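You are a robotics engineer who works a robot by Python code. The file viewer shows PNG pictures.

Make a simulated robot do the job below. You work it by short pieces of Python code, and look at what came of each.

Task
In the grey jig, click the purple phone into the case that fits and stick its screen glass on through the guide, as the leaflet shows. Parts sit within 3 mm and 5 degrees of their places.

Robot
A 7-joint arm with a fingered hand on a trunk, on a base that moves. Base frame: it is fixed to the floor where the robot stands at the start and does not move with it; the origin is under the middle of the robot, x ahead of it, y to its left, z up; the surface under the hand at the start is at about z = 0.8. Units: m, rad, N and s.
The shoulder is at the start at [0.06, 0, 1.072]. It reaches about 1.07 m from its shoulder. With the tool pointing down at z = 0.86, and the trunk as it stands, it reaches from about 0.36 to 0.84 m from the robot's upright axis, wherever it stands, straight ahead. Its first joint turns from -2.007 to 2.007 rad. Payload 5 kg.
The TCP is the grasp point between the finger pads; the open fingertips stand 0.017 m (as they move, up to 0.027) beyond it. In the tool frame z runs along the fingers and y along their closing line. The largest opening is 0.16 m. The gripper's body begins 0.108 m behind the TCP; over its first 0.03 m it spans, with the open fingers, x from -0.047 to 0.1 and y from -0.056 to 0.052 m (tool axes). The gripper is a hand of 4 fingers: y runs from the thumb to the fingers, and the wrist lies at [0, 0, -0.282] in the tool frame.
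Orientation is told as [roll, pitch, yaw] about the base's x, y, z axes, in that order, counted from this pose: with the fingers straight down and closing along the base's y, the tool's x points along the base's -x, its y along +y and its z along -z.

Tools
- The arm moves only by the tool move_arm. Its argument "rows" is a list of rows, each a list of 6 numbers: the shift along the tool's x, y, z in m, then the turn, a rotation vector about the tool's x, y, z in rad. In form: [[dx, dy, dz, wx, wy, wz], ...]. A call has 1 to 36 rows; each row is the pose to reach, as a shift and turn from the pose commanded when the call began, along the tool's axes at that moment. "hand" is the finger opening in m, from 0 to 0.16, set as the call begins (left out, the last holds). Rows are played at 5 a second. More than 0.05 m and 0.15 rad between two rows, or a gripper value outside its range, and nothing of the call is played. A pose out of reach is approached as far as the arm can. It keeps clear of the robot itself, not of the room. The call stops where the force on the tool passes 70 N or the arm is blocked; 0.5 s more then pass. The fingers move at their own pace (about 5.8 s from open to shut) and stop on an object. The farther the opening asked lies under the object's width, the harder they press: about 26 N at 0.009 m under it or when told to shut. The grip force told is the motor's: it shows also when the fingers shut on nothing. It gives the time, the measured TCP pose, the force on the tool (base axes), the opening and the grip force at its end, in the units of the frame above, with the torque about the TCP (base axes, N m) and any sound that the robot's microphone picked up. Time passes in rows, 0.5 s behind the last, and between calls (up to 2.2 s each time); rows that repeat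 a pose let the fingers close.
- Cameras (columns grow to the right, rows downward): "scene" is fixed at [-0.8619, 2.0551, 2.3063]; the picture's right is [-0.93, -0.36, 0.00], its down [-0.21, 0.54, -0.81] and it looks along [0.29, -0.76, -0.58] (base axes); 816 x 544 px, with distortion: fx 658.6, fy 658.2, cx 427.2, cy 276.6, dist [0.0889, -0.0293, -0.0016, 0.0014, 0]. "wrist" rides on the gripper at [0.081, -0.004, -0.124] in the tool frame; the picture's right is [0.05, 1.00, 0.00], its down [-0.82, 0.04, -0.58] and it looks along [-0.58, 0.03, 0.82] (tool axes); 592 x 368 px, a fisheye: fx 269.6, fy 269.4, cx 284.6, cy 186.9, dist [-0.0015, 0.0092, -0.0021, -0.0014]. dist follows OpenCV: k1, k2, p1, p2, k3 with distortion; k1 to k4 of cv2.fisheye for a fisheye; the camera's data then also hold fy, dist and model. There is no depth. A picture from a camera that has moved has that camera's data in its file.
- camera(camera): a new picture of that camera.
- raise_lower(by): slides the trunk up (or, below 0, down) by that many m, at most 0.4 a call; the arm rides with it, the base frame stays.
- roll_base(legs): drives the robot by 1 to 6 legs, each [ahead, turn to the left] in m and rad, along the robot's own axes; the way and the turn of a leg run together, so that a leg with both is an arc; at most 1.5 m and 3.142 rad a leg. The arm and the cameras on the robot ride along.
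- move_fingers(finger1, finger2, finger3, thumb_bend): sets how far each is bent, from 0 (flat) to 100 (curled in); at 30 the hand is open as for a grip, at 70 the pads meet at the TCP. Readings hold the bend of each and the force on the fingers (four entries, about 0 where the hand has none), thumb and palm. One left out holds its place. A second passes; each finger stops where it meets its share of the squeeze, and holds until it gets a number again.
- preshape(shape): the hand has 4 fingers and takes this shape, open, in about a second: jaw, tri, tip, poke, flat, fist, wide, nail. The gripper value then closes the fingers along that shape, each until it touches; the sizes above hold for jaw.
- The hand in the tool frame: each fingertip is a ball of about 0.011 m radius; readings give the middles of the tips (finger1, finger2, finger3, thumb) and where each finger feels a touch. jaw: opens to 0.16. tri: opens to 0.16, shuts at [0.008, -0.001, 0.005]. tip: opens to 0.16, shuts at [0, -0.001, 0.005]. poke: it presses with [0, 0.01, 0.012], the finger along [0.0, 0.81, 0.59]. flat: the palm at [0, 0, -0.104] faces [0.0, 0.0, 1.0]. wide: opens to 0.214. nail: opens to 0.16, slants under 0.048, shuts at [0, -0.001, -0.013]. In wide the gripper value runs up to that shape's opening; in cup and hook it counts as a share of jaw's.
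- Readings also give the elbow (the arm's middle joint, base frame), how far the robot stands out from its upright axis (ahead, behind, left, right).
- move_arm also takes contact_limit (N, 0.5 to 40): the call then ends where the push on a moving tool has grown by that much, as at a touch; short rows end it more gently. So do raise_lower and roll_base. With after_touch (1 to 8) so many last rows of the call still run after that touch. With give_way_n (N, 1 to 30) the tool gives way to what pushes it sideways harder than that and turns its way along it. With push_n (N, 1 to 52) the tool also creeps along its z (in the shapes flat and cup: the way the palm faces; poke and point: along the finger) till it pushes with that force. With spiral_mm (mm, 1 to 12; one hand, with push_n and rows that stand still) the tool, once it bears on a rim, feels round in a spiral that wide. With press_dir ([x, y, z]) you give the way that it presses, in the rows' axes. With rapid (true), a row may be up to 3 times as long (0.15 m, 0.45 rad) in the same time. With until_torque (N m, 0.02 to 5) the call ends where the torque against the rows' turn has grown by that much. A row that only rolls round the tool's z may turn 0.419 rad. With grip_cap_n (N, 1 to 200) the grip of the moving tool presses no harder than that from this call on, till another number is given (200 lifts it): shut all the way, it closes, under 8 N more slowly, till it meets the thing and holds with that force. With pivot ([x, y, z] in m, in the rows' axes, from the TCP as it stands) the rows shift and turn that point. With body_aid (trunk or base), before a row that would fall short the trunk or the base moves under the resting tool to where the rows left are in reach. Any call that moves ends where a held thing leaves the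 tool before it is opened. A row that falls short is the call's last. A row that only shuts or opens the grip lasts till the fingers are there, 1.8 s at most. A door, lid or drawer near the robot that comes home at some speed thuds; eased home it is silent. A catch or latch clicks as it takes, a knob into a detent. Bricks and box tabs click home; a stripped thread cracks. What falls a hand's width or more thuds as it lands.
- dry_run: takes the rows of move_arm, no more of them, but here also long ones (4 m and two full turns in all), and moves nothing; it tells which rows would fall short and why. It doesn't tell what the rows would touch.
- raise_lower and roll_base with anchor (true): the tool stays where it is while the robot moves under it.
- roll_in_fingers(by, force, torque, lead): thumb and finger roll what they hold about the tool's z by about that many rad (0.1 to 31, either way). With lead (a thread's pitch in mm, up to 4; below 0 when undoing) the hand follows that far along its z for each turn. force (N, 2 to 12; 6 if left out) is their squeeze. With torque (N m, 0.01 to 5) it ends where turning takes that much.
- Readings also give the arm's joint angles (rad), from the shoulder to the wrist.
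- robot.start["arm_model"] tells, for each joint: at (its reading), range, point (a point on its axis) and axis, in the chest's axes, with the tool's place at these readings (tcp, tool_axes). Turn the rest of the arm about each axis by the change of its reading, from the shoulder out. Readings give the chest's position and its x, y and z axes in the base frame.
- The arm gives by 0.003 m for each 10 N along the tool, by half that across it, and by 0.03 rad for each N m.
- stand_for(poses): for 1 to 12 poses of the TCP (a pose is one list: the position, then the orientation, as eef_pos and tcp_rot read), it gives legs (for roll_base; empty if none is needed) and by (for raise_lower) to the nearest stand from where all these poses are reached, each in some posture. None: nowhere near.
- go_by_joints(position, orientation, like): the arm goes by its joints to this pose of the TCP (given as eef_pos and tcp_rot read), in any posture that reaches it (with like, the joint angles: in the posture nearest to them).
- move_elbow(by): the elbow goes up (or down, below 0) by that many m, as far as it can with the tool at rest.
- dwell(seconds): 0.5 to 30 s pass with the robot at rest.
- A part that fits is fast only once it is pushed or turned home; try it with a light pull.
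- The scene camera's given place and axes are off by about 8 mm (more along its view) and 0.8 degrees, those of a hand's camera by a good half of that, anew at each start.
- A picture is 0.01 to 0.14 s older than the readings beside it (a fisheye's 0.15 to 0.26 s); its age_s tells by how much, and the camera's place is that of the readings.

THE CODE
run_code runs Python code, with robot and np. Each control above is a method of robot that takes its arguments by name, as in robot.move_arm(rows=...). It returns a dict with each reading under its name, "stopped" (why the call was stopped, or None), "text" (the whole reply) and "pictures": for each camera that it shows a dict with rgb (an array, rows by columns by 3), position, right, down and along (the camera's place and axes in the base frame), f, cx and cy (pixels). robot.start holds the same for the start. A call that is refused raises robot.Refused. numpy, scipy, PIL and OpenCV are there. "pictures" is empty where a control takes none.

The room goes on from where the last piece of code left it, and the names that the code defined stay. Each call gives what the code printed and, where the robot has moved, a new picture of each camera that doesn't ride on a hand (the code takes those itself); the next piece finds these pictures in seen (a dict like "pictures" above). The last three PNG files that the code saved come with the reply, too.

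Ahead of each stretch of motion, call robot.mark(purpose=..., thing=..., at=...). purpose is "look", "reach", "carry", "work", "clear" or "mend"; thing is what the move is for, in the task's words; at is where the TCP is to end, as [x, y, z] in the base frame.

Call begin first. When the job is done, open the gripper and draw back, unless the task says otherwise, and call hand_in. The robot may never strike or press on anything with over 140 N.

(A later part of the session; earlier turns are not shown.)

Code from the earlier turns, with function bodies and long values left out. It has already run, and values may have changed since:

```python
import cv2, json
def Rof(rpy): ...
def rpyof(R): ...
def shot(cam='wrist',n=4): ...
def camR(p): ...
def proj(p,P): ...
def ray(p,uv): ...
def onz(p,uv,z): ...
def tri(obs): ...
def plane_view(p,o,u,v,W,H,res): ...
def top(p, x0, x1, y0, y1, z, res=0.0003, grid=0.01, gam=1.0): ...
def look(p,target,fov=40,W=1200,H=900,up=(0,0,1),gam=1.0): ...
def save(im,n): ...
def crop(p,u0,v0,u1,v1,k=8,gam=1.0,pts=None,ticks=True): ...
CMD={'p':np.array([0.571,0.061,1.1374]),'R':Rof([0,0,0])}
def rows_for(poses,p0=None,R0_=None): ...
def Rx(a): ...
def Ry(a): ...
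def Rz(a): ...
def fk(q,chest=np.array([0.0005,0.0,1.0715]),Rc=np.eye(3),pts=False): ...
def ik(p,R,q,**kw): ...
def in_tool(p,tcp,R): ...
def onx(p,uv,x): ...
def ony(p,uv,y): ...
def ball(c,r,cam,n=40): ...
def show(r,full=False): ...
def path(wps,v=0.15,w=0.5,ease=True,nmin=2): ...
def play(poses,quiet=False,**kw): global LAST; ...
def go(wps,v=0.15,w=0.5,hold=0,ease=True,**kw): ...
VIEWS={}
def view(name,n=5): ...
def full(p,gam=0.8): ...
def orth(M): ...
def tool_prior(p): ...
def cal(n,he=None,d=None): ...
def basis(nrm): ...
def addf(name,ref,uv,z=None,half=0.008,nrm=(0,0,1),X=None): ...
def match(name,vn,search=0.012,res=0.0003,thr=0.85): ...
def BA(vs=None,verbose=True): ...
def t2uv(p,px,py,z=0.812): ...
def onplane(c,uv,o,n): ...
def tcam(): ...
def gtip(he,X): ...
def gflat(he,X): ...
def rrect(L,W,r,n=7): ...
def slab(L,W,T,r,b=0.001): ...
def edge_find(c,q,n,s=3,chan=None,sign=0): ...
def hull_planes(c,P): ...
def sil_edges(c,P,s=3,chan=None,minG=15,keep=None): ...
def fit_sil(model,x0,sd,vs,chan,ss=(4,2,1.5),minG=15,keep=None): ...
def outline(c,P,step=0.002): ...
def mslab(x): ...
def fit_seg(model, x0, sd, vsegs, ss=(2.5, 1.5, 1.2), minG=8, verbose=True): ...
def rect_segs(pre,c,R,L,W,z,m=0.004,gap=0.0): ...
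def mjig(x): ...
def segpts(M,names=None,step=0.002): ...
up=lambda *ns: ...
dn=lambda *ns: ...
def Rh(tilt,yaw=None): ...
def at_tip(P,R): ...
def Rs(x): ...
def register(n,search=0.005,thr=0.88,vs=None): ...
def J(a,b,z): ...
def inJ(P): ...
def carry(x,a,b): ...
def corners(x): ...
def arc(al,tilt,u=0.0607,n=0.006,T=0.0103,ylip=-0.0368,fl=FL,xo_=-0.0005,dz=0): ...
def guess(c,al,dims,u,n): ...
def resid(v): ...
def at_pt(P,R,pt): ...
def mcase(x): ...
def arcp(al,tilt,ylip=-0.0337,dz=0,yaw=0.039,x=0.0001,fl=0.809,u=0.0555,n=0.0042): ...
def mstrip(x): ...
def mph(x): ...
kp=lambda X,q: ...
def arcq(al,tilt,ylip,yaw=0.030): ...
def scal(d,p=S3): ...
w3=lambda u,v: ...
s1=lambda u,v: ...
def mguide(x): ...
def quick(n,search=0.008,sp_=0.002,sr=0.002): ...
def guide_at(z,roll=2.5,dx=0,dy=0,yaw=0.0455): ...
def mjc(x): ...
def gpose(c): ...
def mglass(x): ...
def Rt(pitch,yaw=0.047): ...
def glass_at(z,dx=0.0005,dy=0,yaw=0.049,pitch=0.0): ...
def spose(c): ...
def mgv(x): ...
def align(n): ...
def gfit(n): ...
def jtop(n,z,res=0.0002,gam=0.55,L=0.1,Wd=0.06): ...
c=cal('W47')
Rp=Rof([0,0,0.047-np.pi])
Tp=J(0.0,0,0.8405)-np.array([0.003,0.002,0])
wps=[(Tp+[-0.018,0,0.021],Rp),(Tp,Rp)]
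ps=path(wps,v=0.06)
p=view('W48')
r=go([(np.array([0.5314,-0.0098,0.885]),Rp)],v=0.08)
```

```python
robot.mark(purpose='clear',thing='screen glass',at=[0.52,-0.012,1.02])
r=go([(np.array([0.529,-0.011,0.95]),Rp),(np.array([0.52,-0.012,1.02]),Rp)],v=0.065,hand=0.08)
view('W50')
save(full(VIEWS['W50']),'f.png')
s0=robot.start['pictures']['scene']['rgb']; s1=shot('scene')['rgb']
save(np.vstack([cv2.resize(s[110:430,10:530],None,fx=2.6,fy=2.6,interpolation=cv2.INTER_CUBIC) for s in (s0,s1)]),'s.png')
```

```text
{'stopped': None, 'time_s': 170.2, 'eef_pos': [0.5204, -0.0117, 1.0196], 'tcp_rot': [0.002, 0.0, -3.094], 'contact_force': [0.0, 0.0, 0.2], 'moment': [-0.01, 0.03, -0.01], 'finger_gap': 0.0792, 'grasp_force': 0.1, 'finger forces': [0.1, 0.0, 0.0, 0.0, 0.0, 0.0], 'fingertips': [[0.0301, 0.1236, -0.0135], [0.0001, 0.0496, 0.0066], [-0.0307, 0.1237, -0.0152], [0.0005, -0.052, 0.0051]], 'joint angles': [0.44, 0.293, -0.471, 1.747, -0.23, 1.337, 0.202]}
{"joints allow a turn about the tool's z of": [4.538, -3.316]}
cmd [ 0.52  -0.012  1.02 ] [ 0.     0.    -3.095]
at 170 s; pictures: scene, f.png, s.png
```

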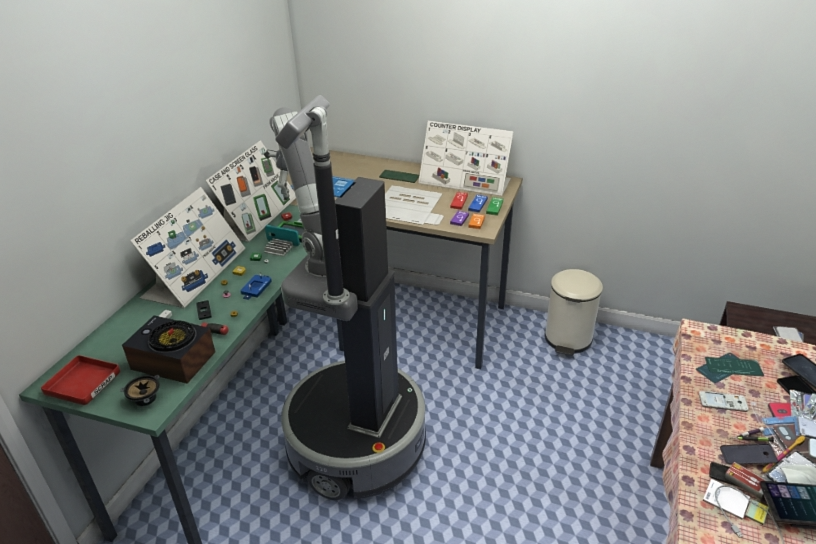

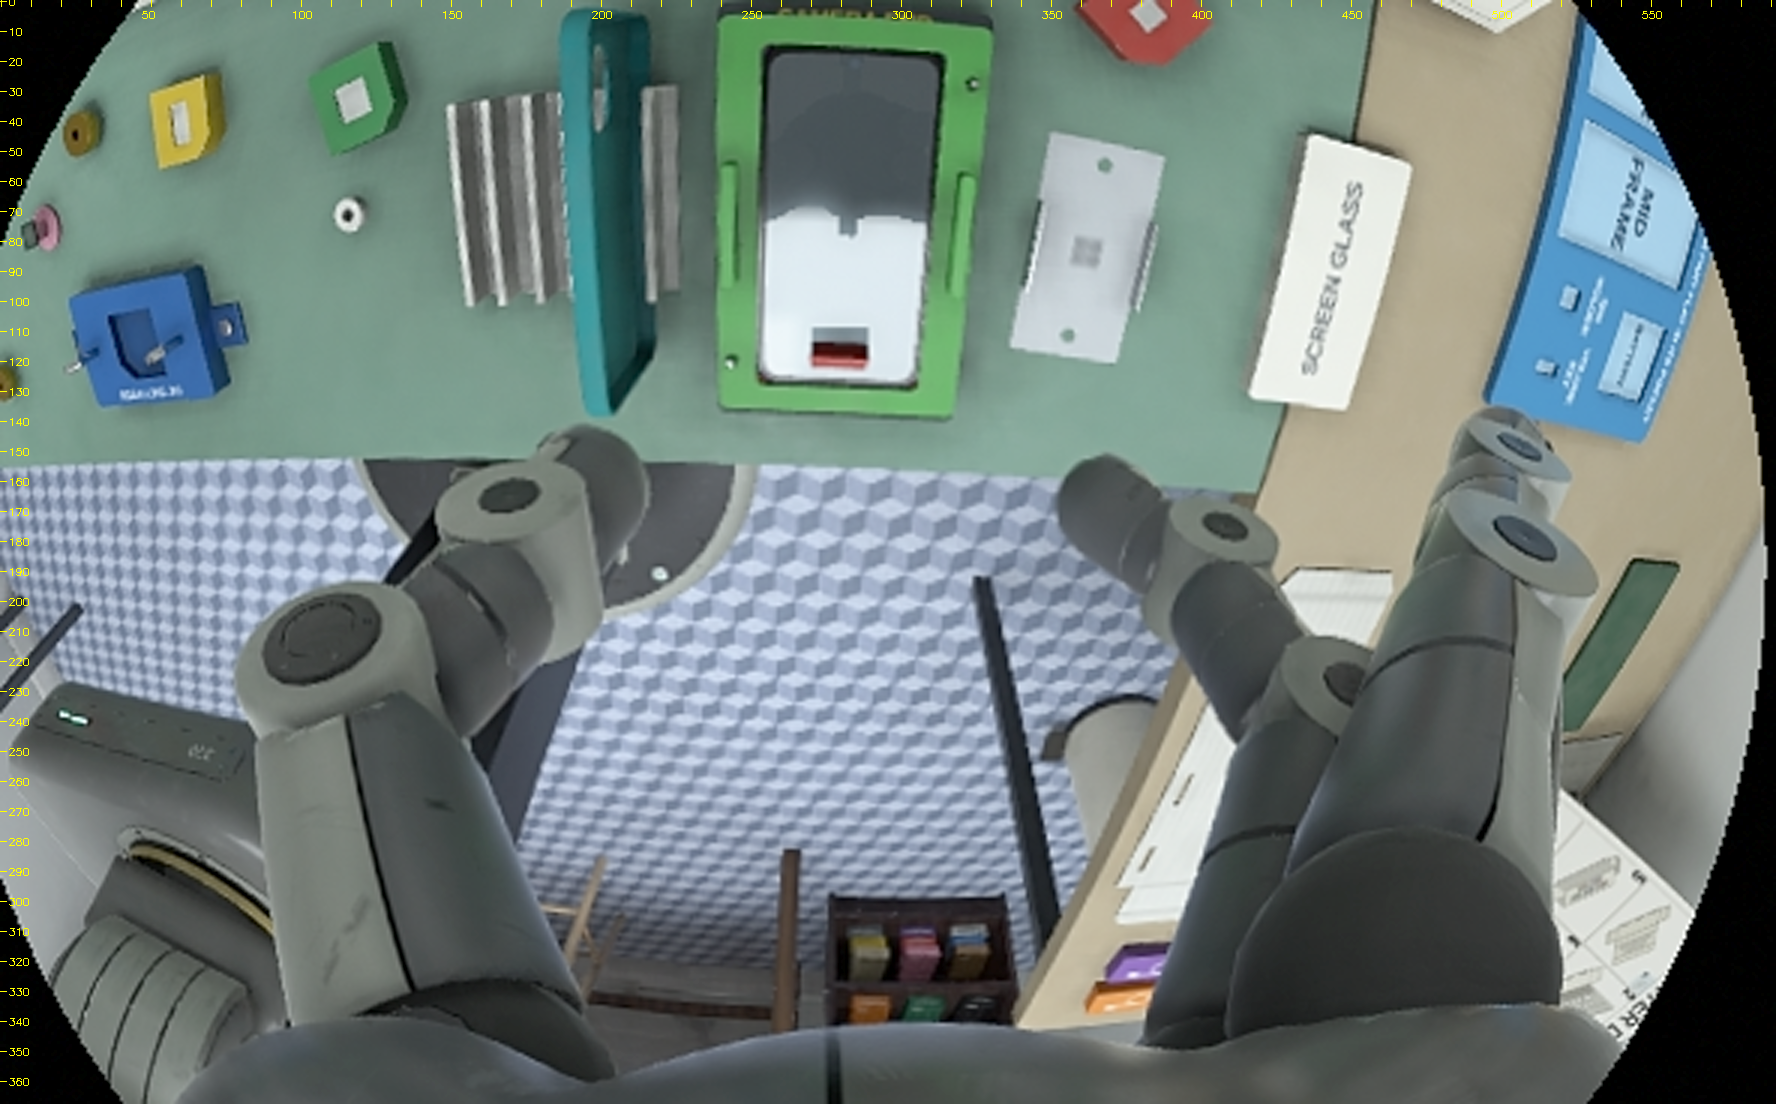

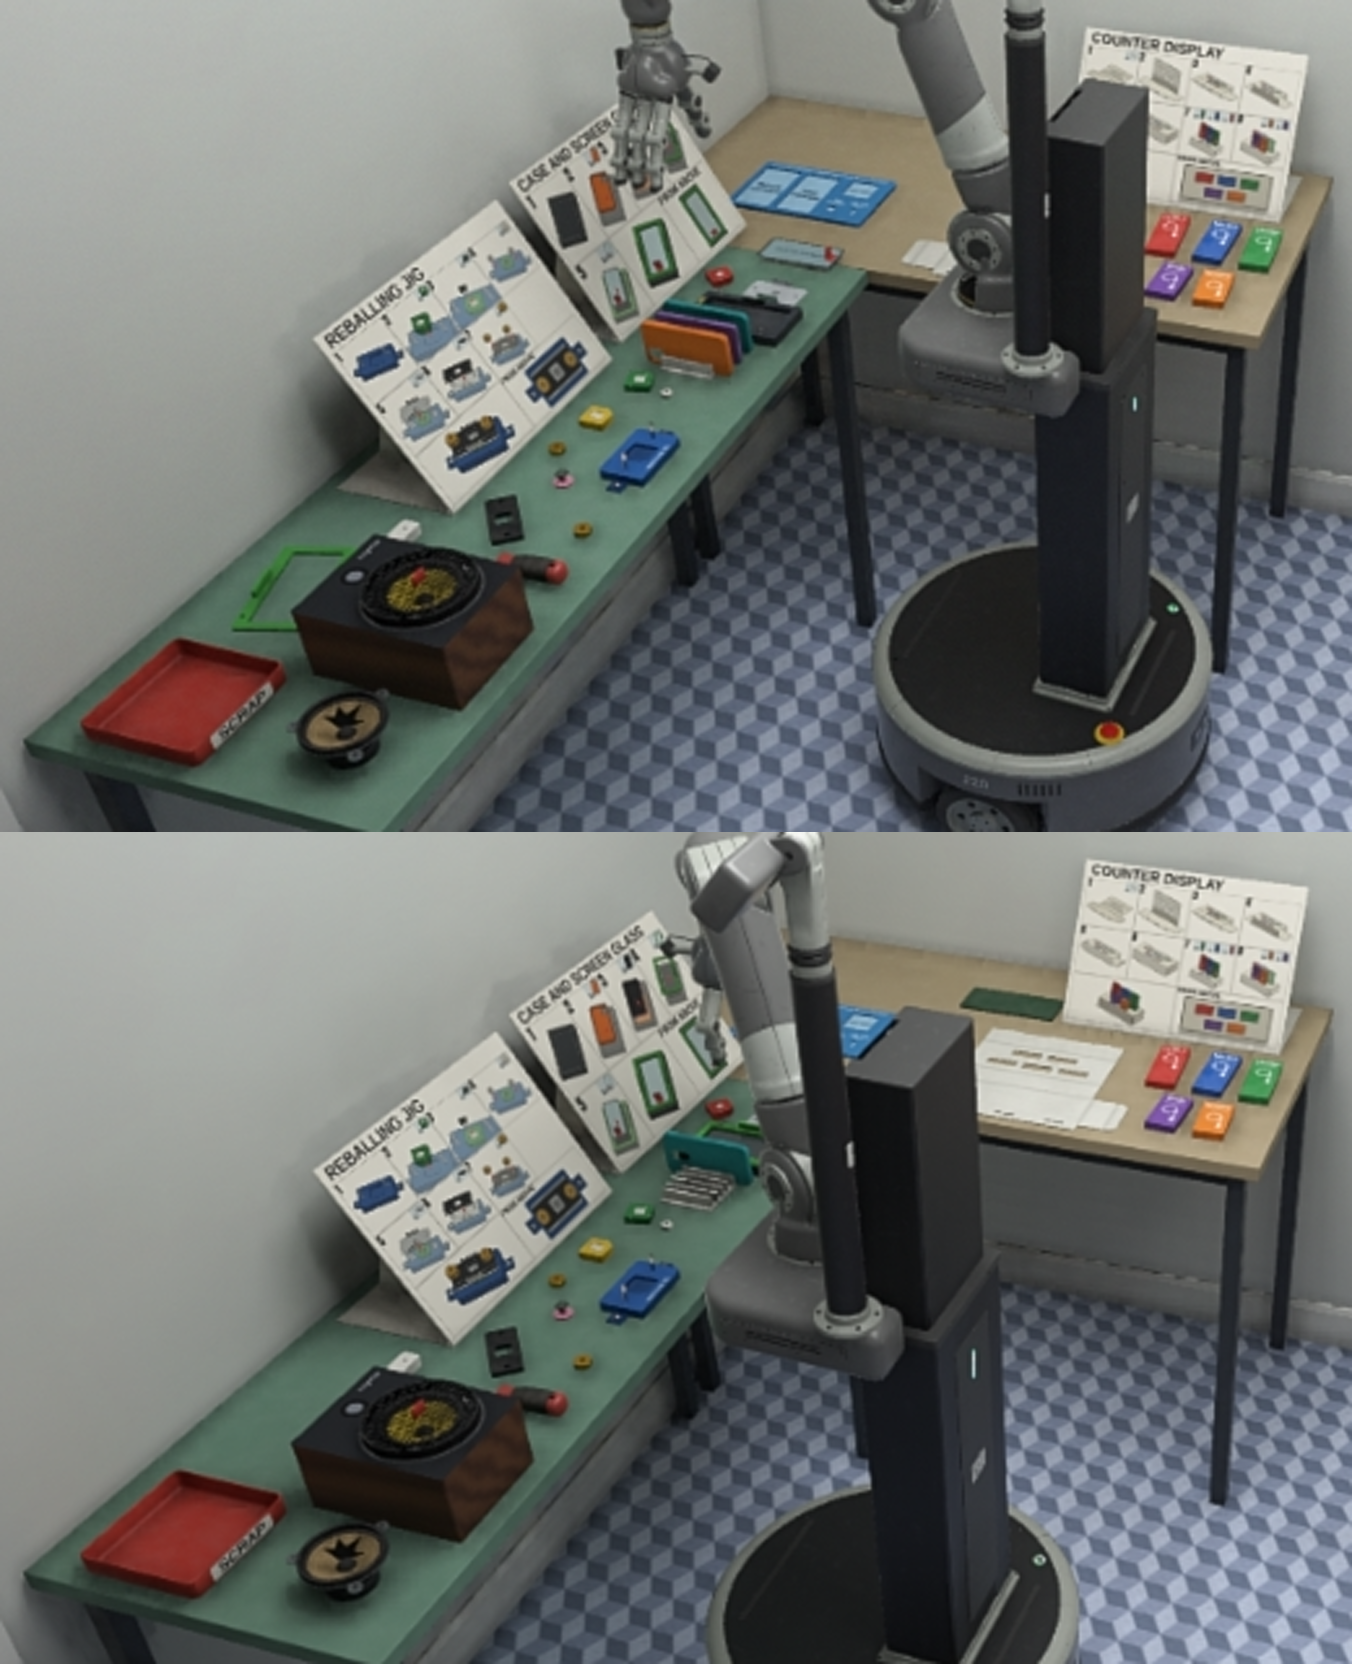

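Request:
hand_in()

```text
Handed in.
```

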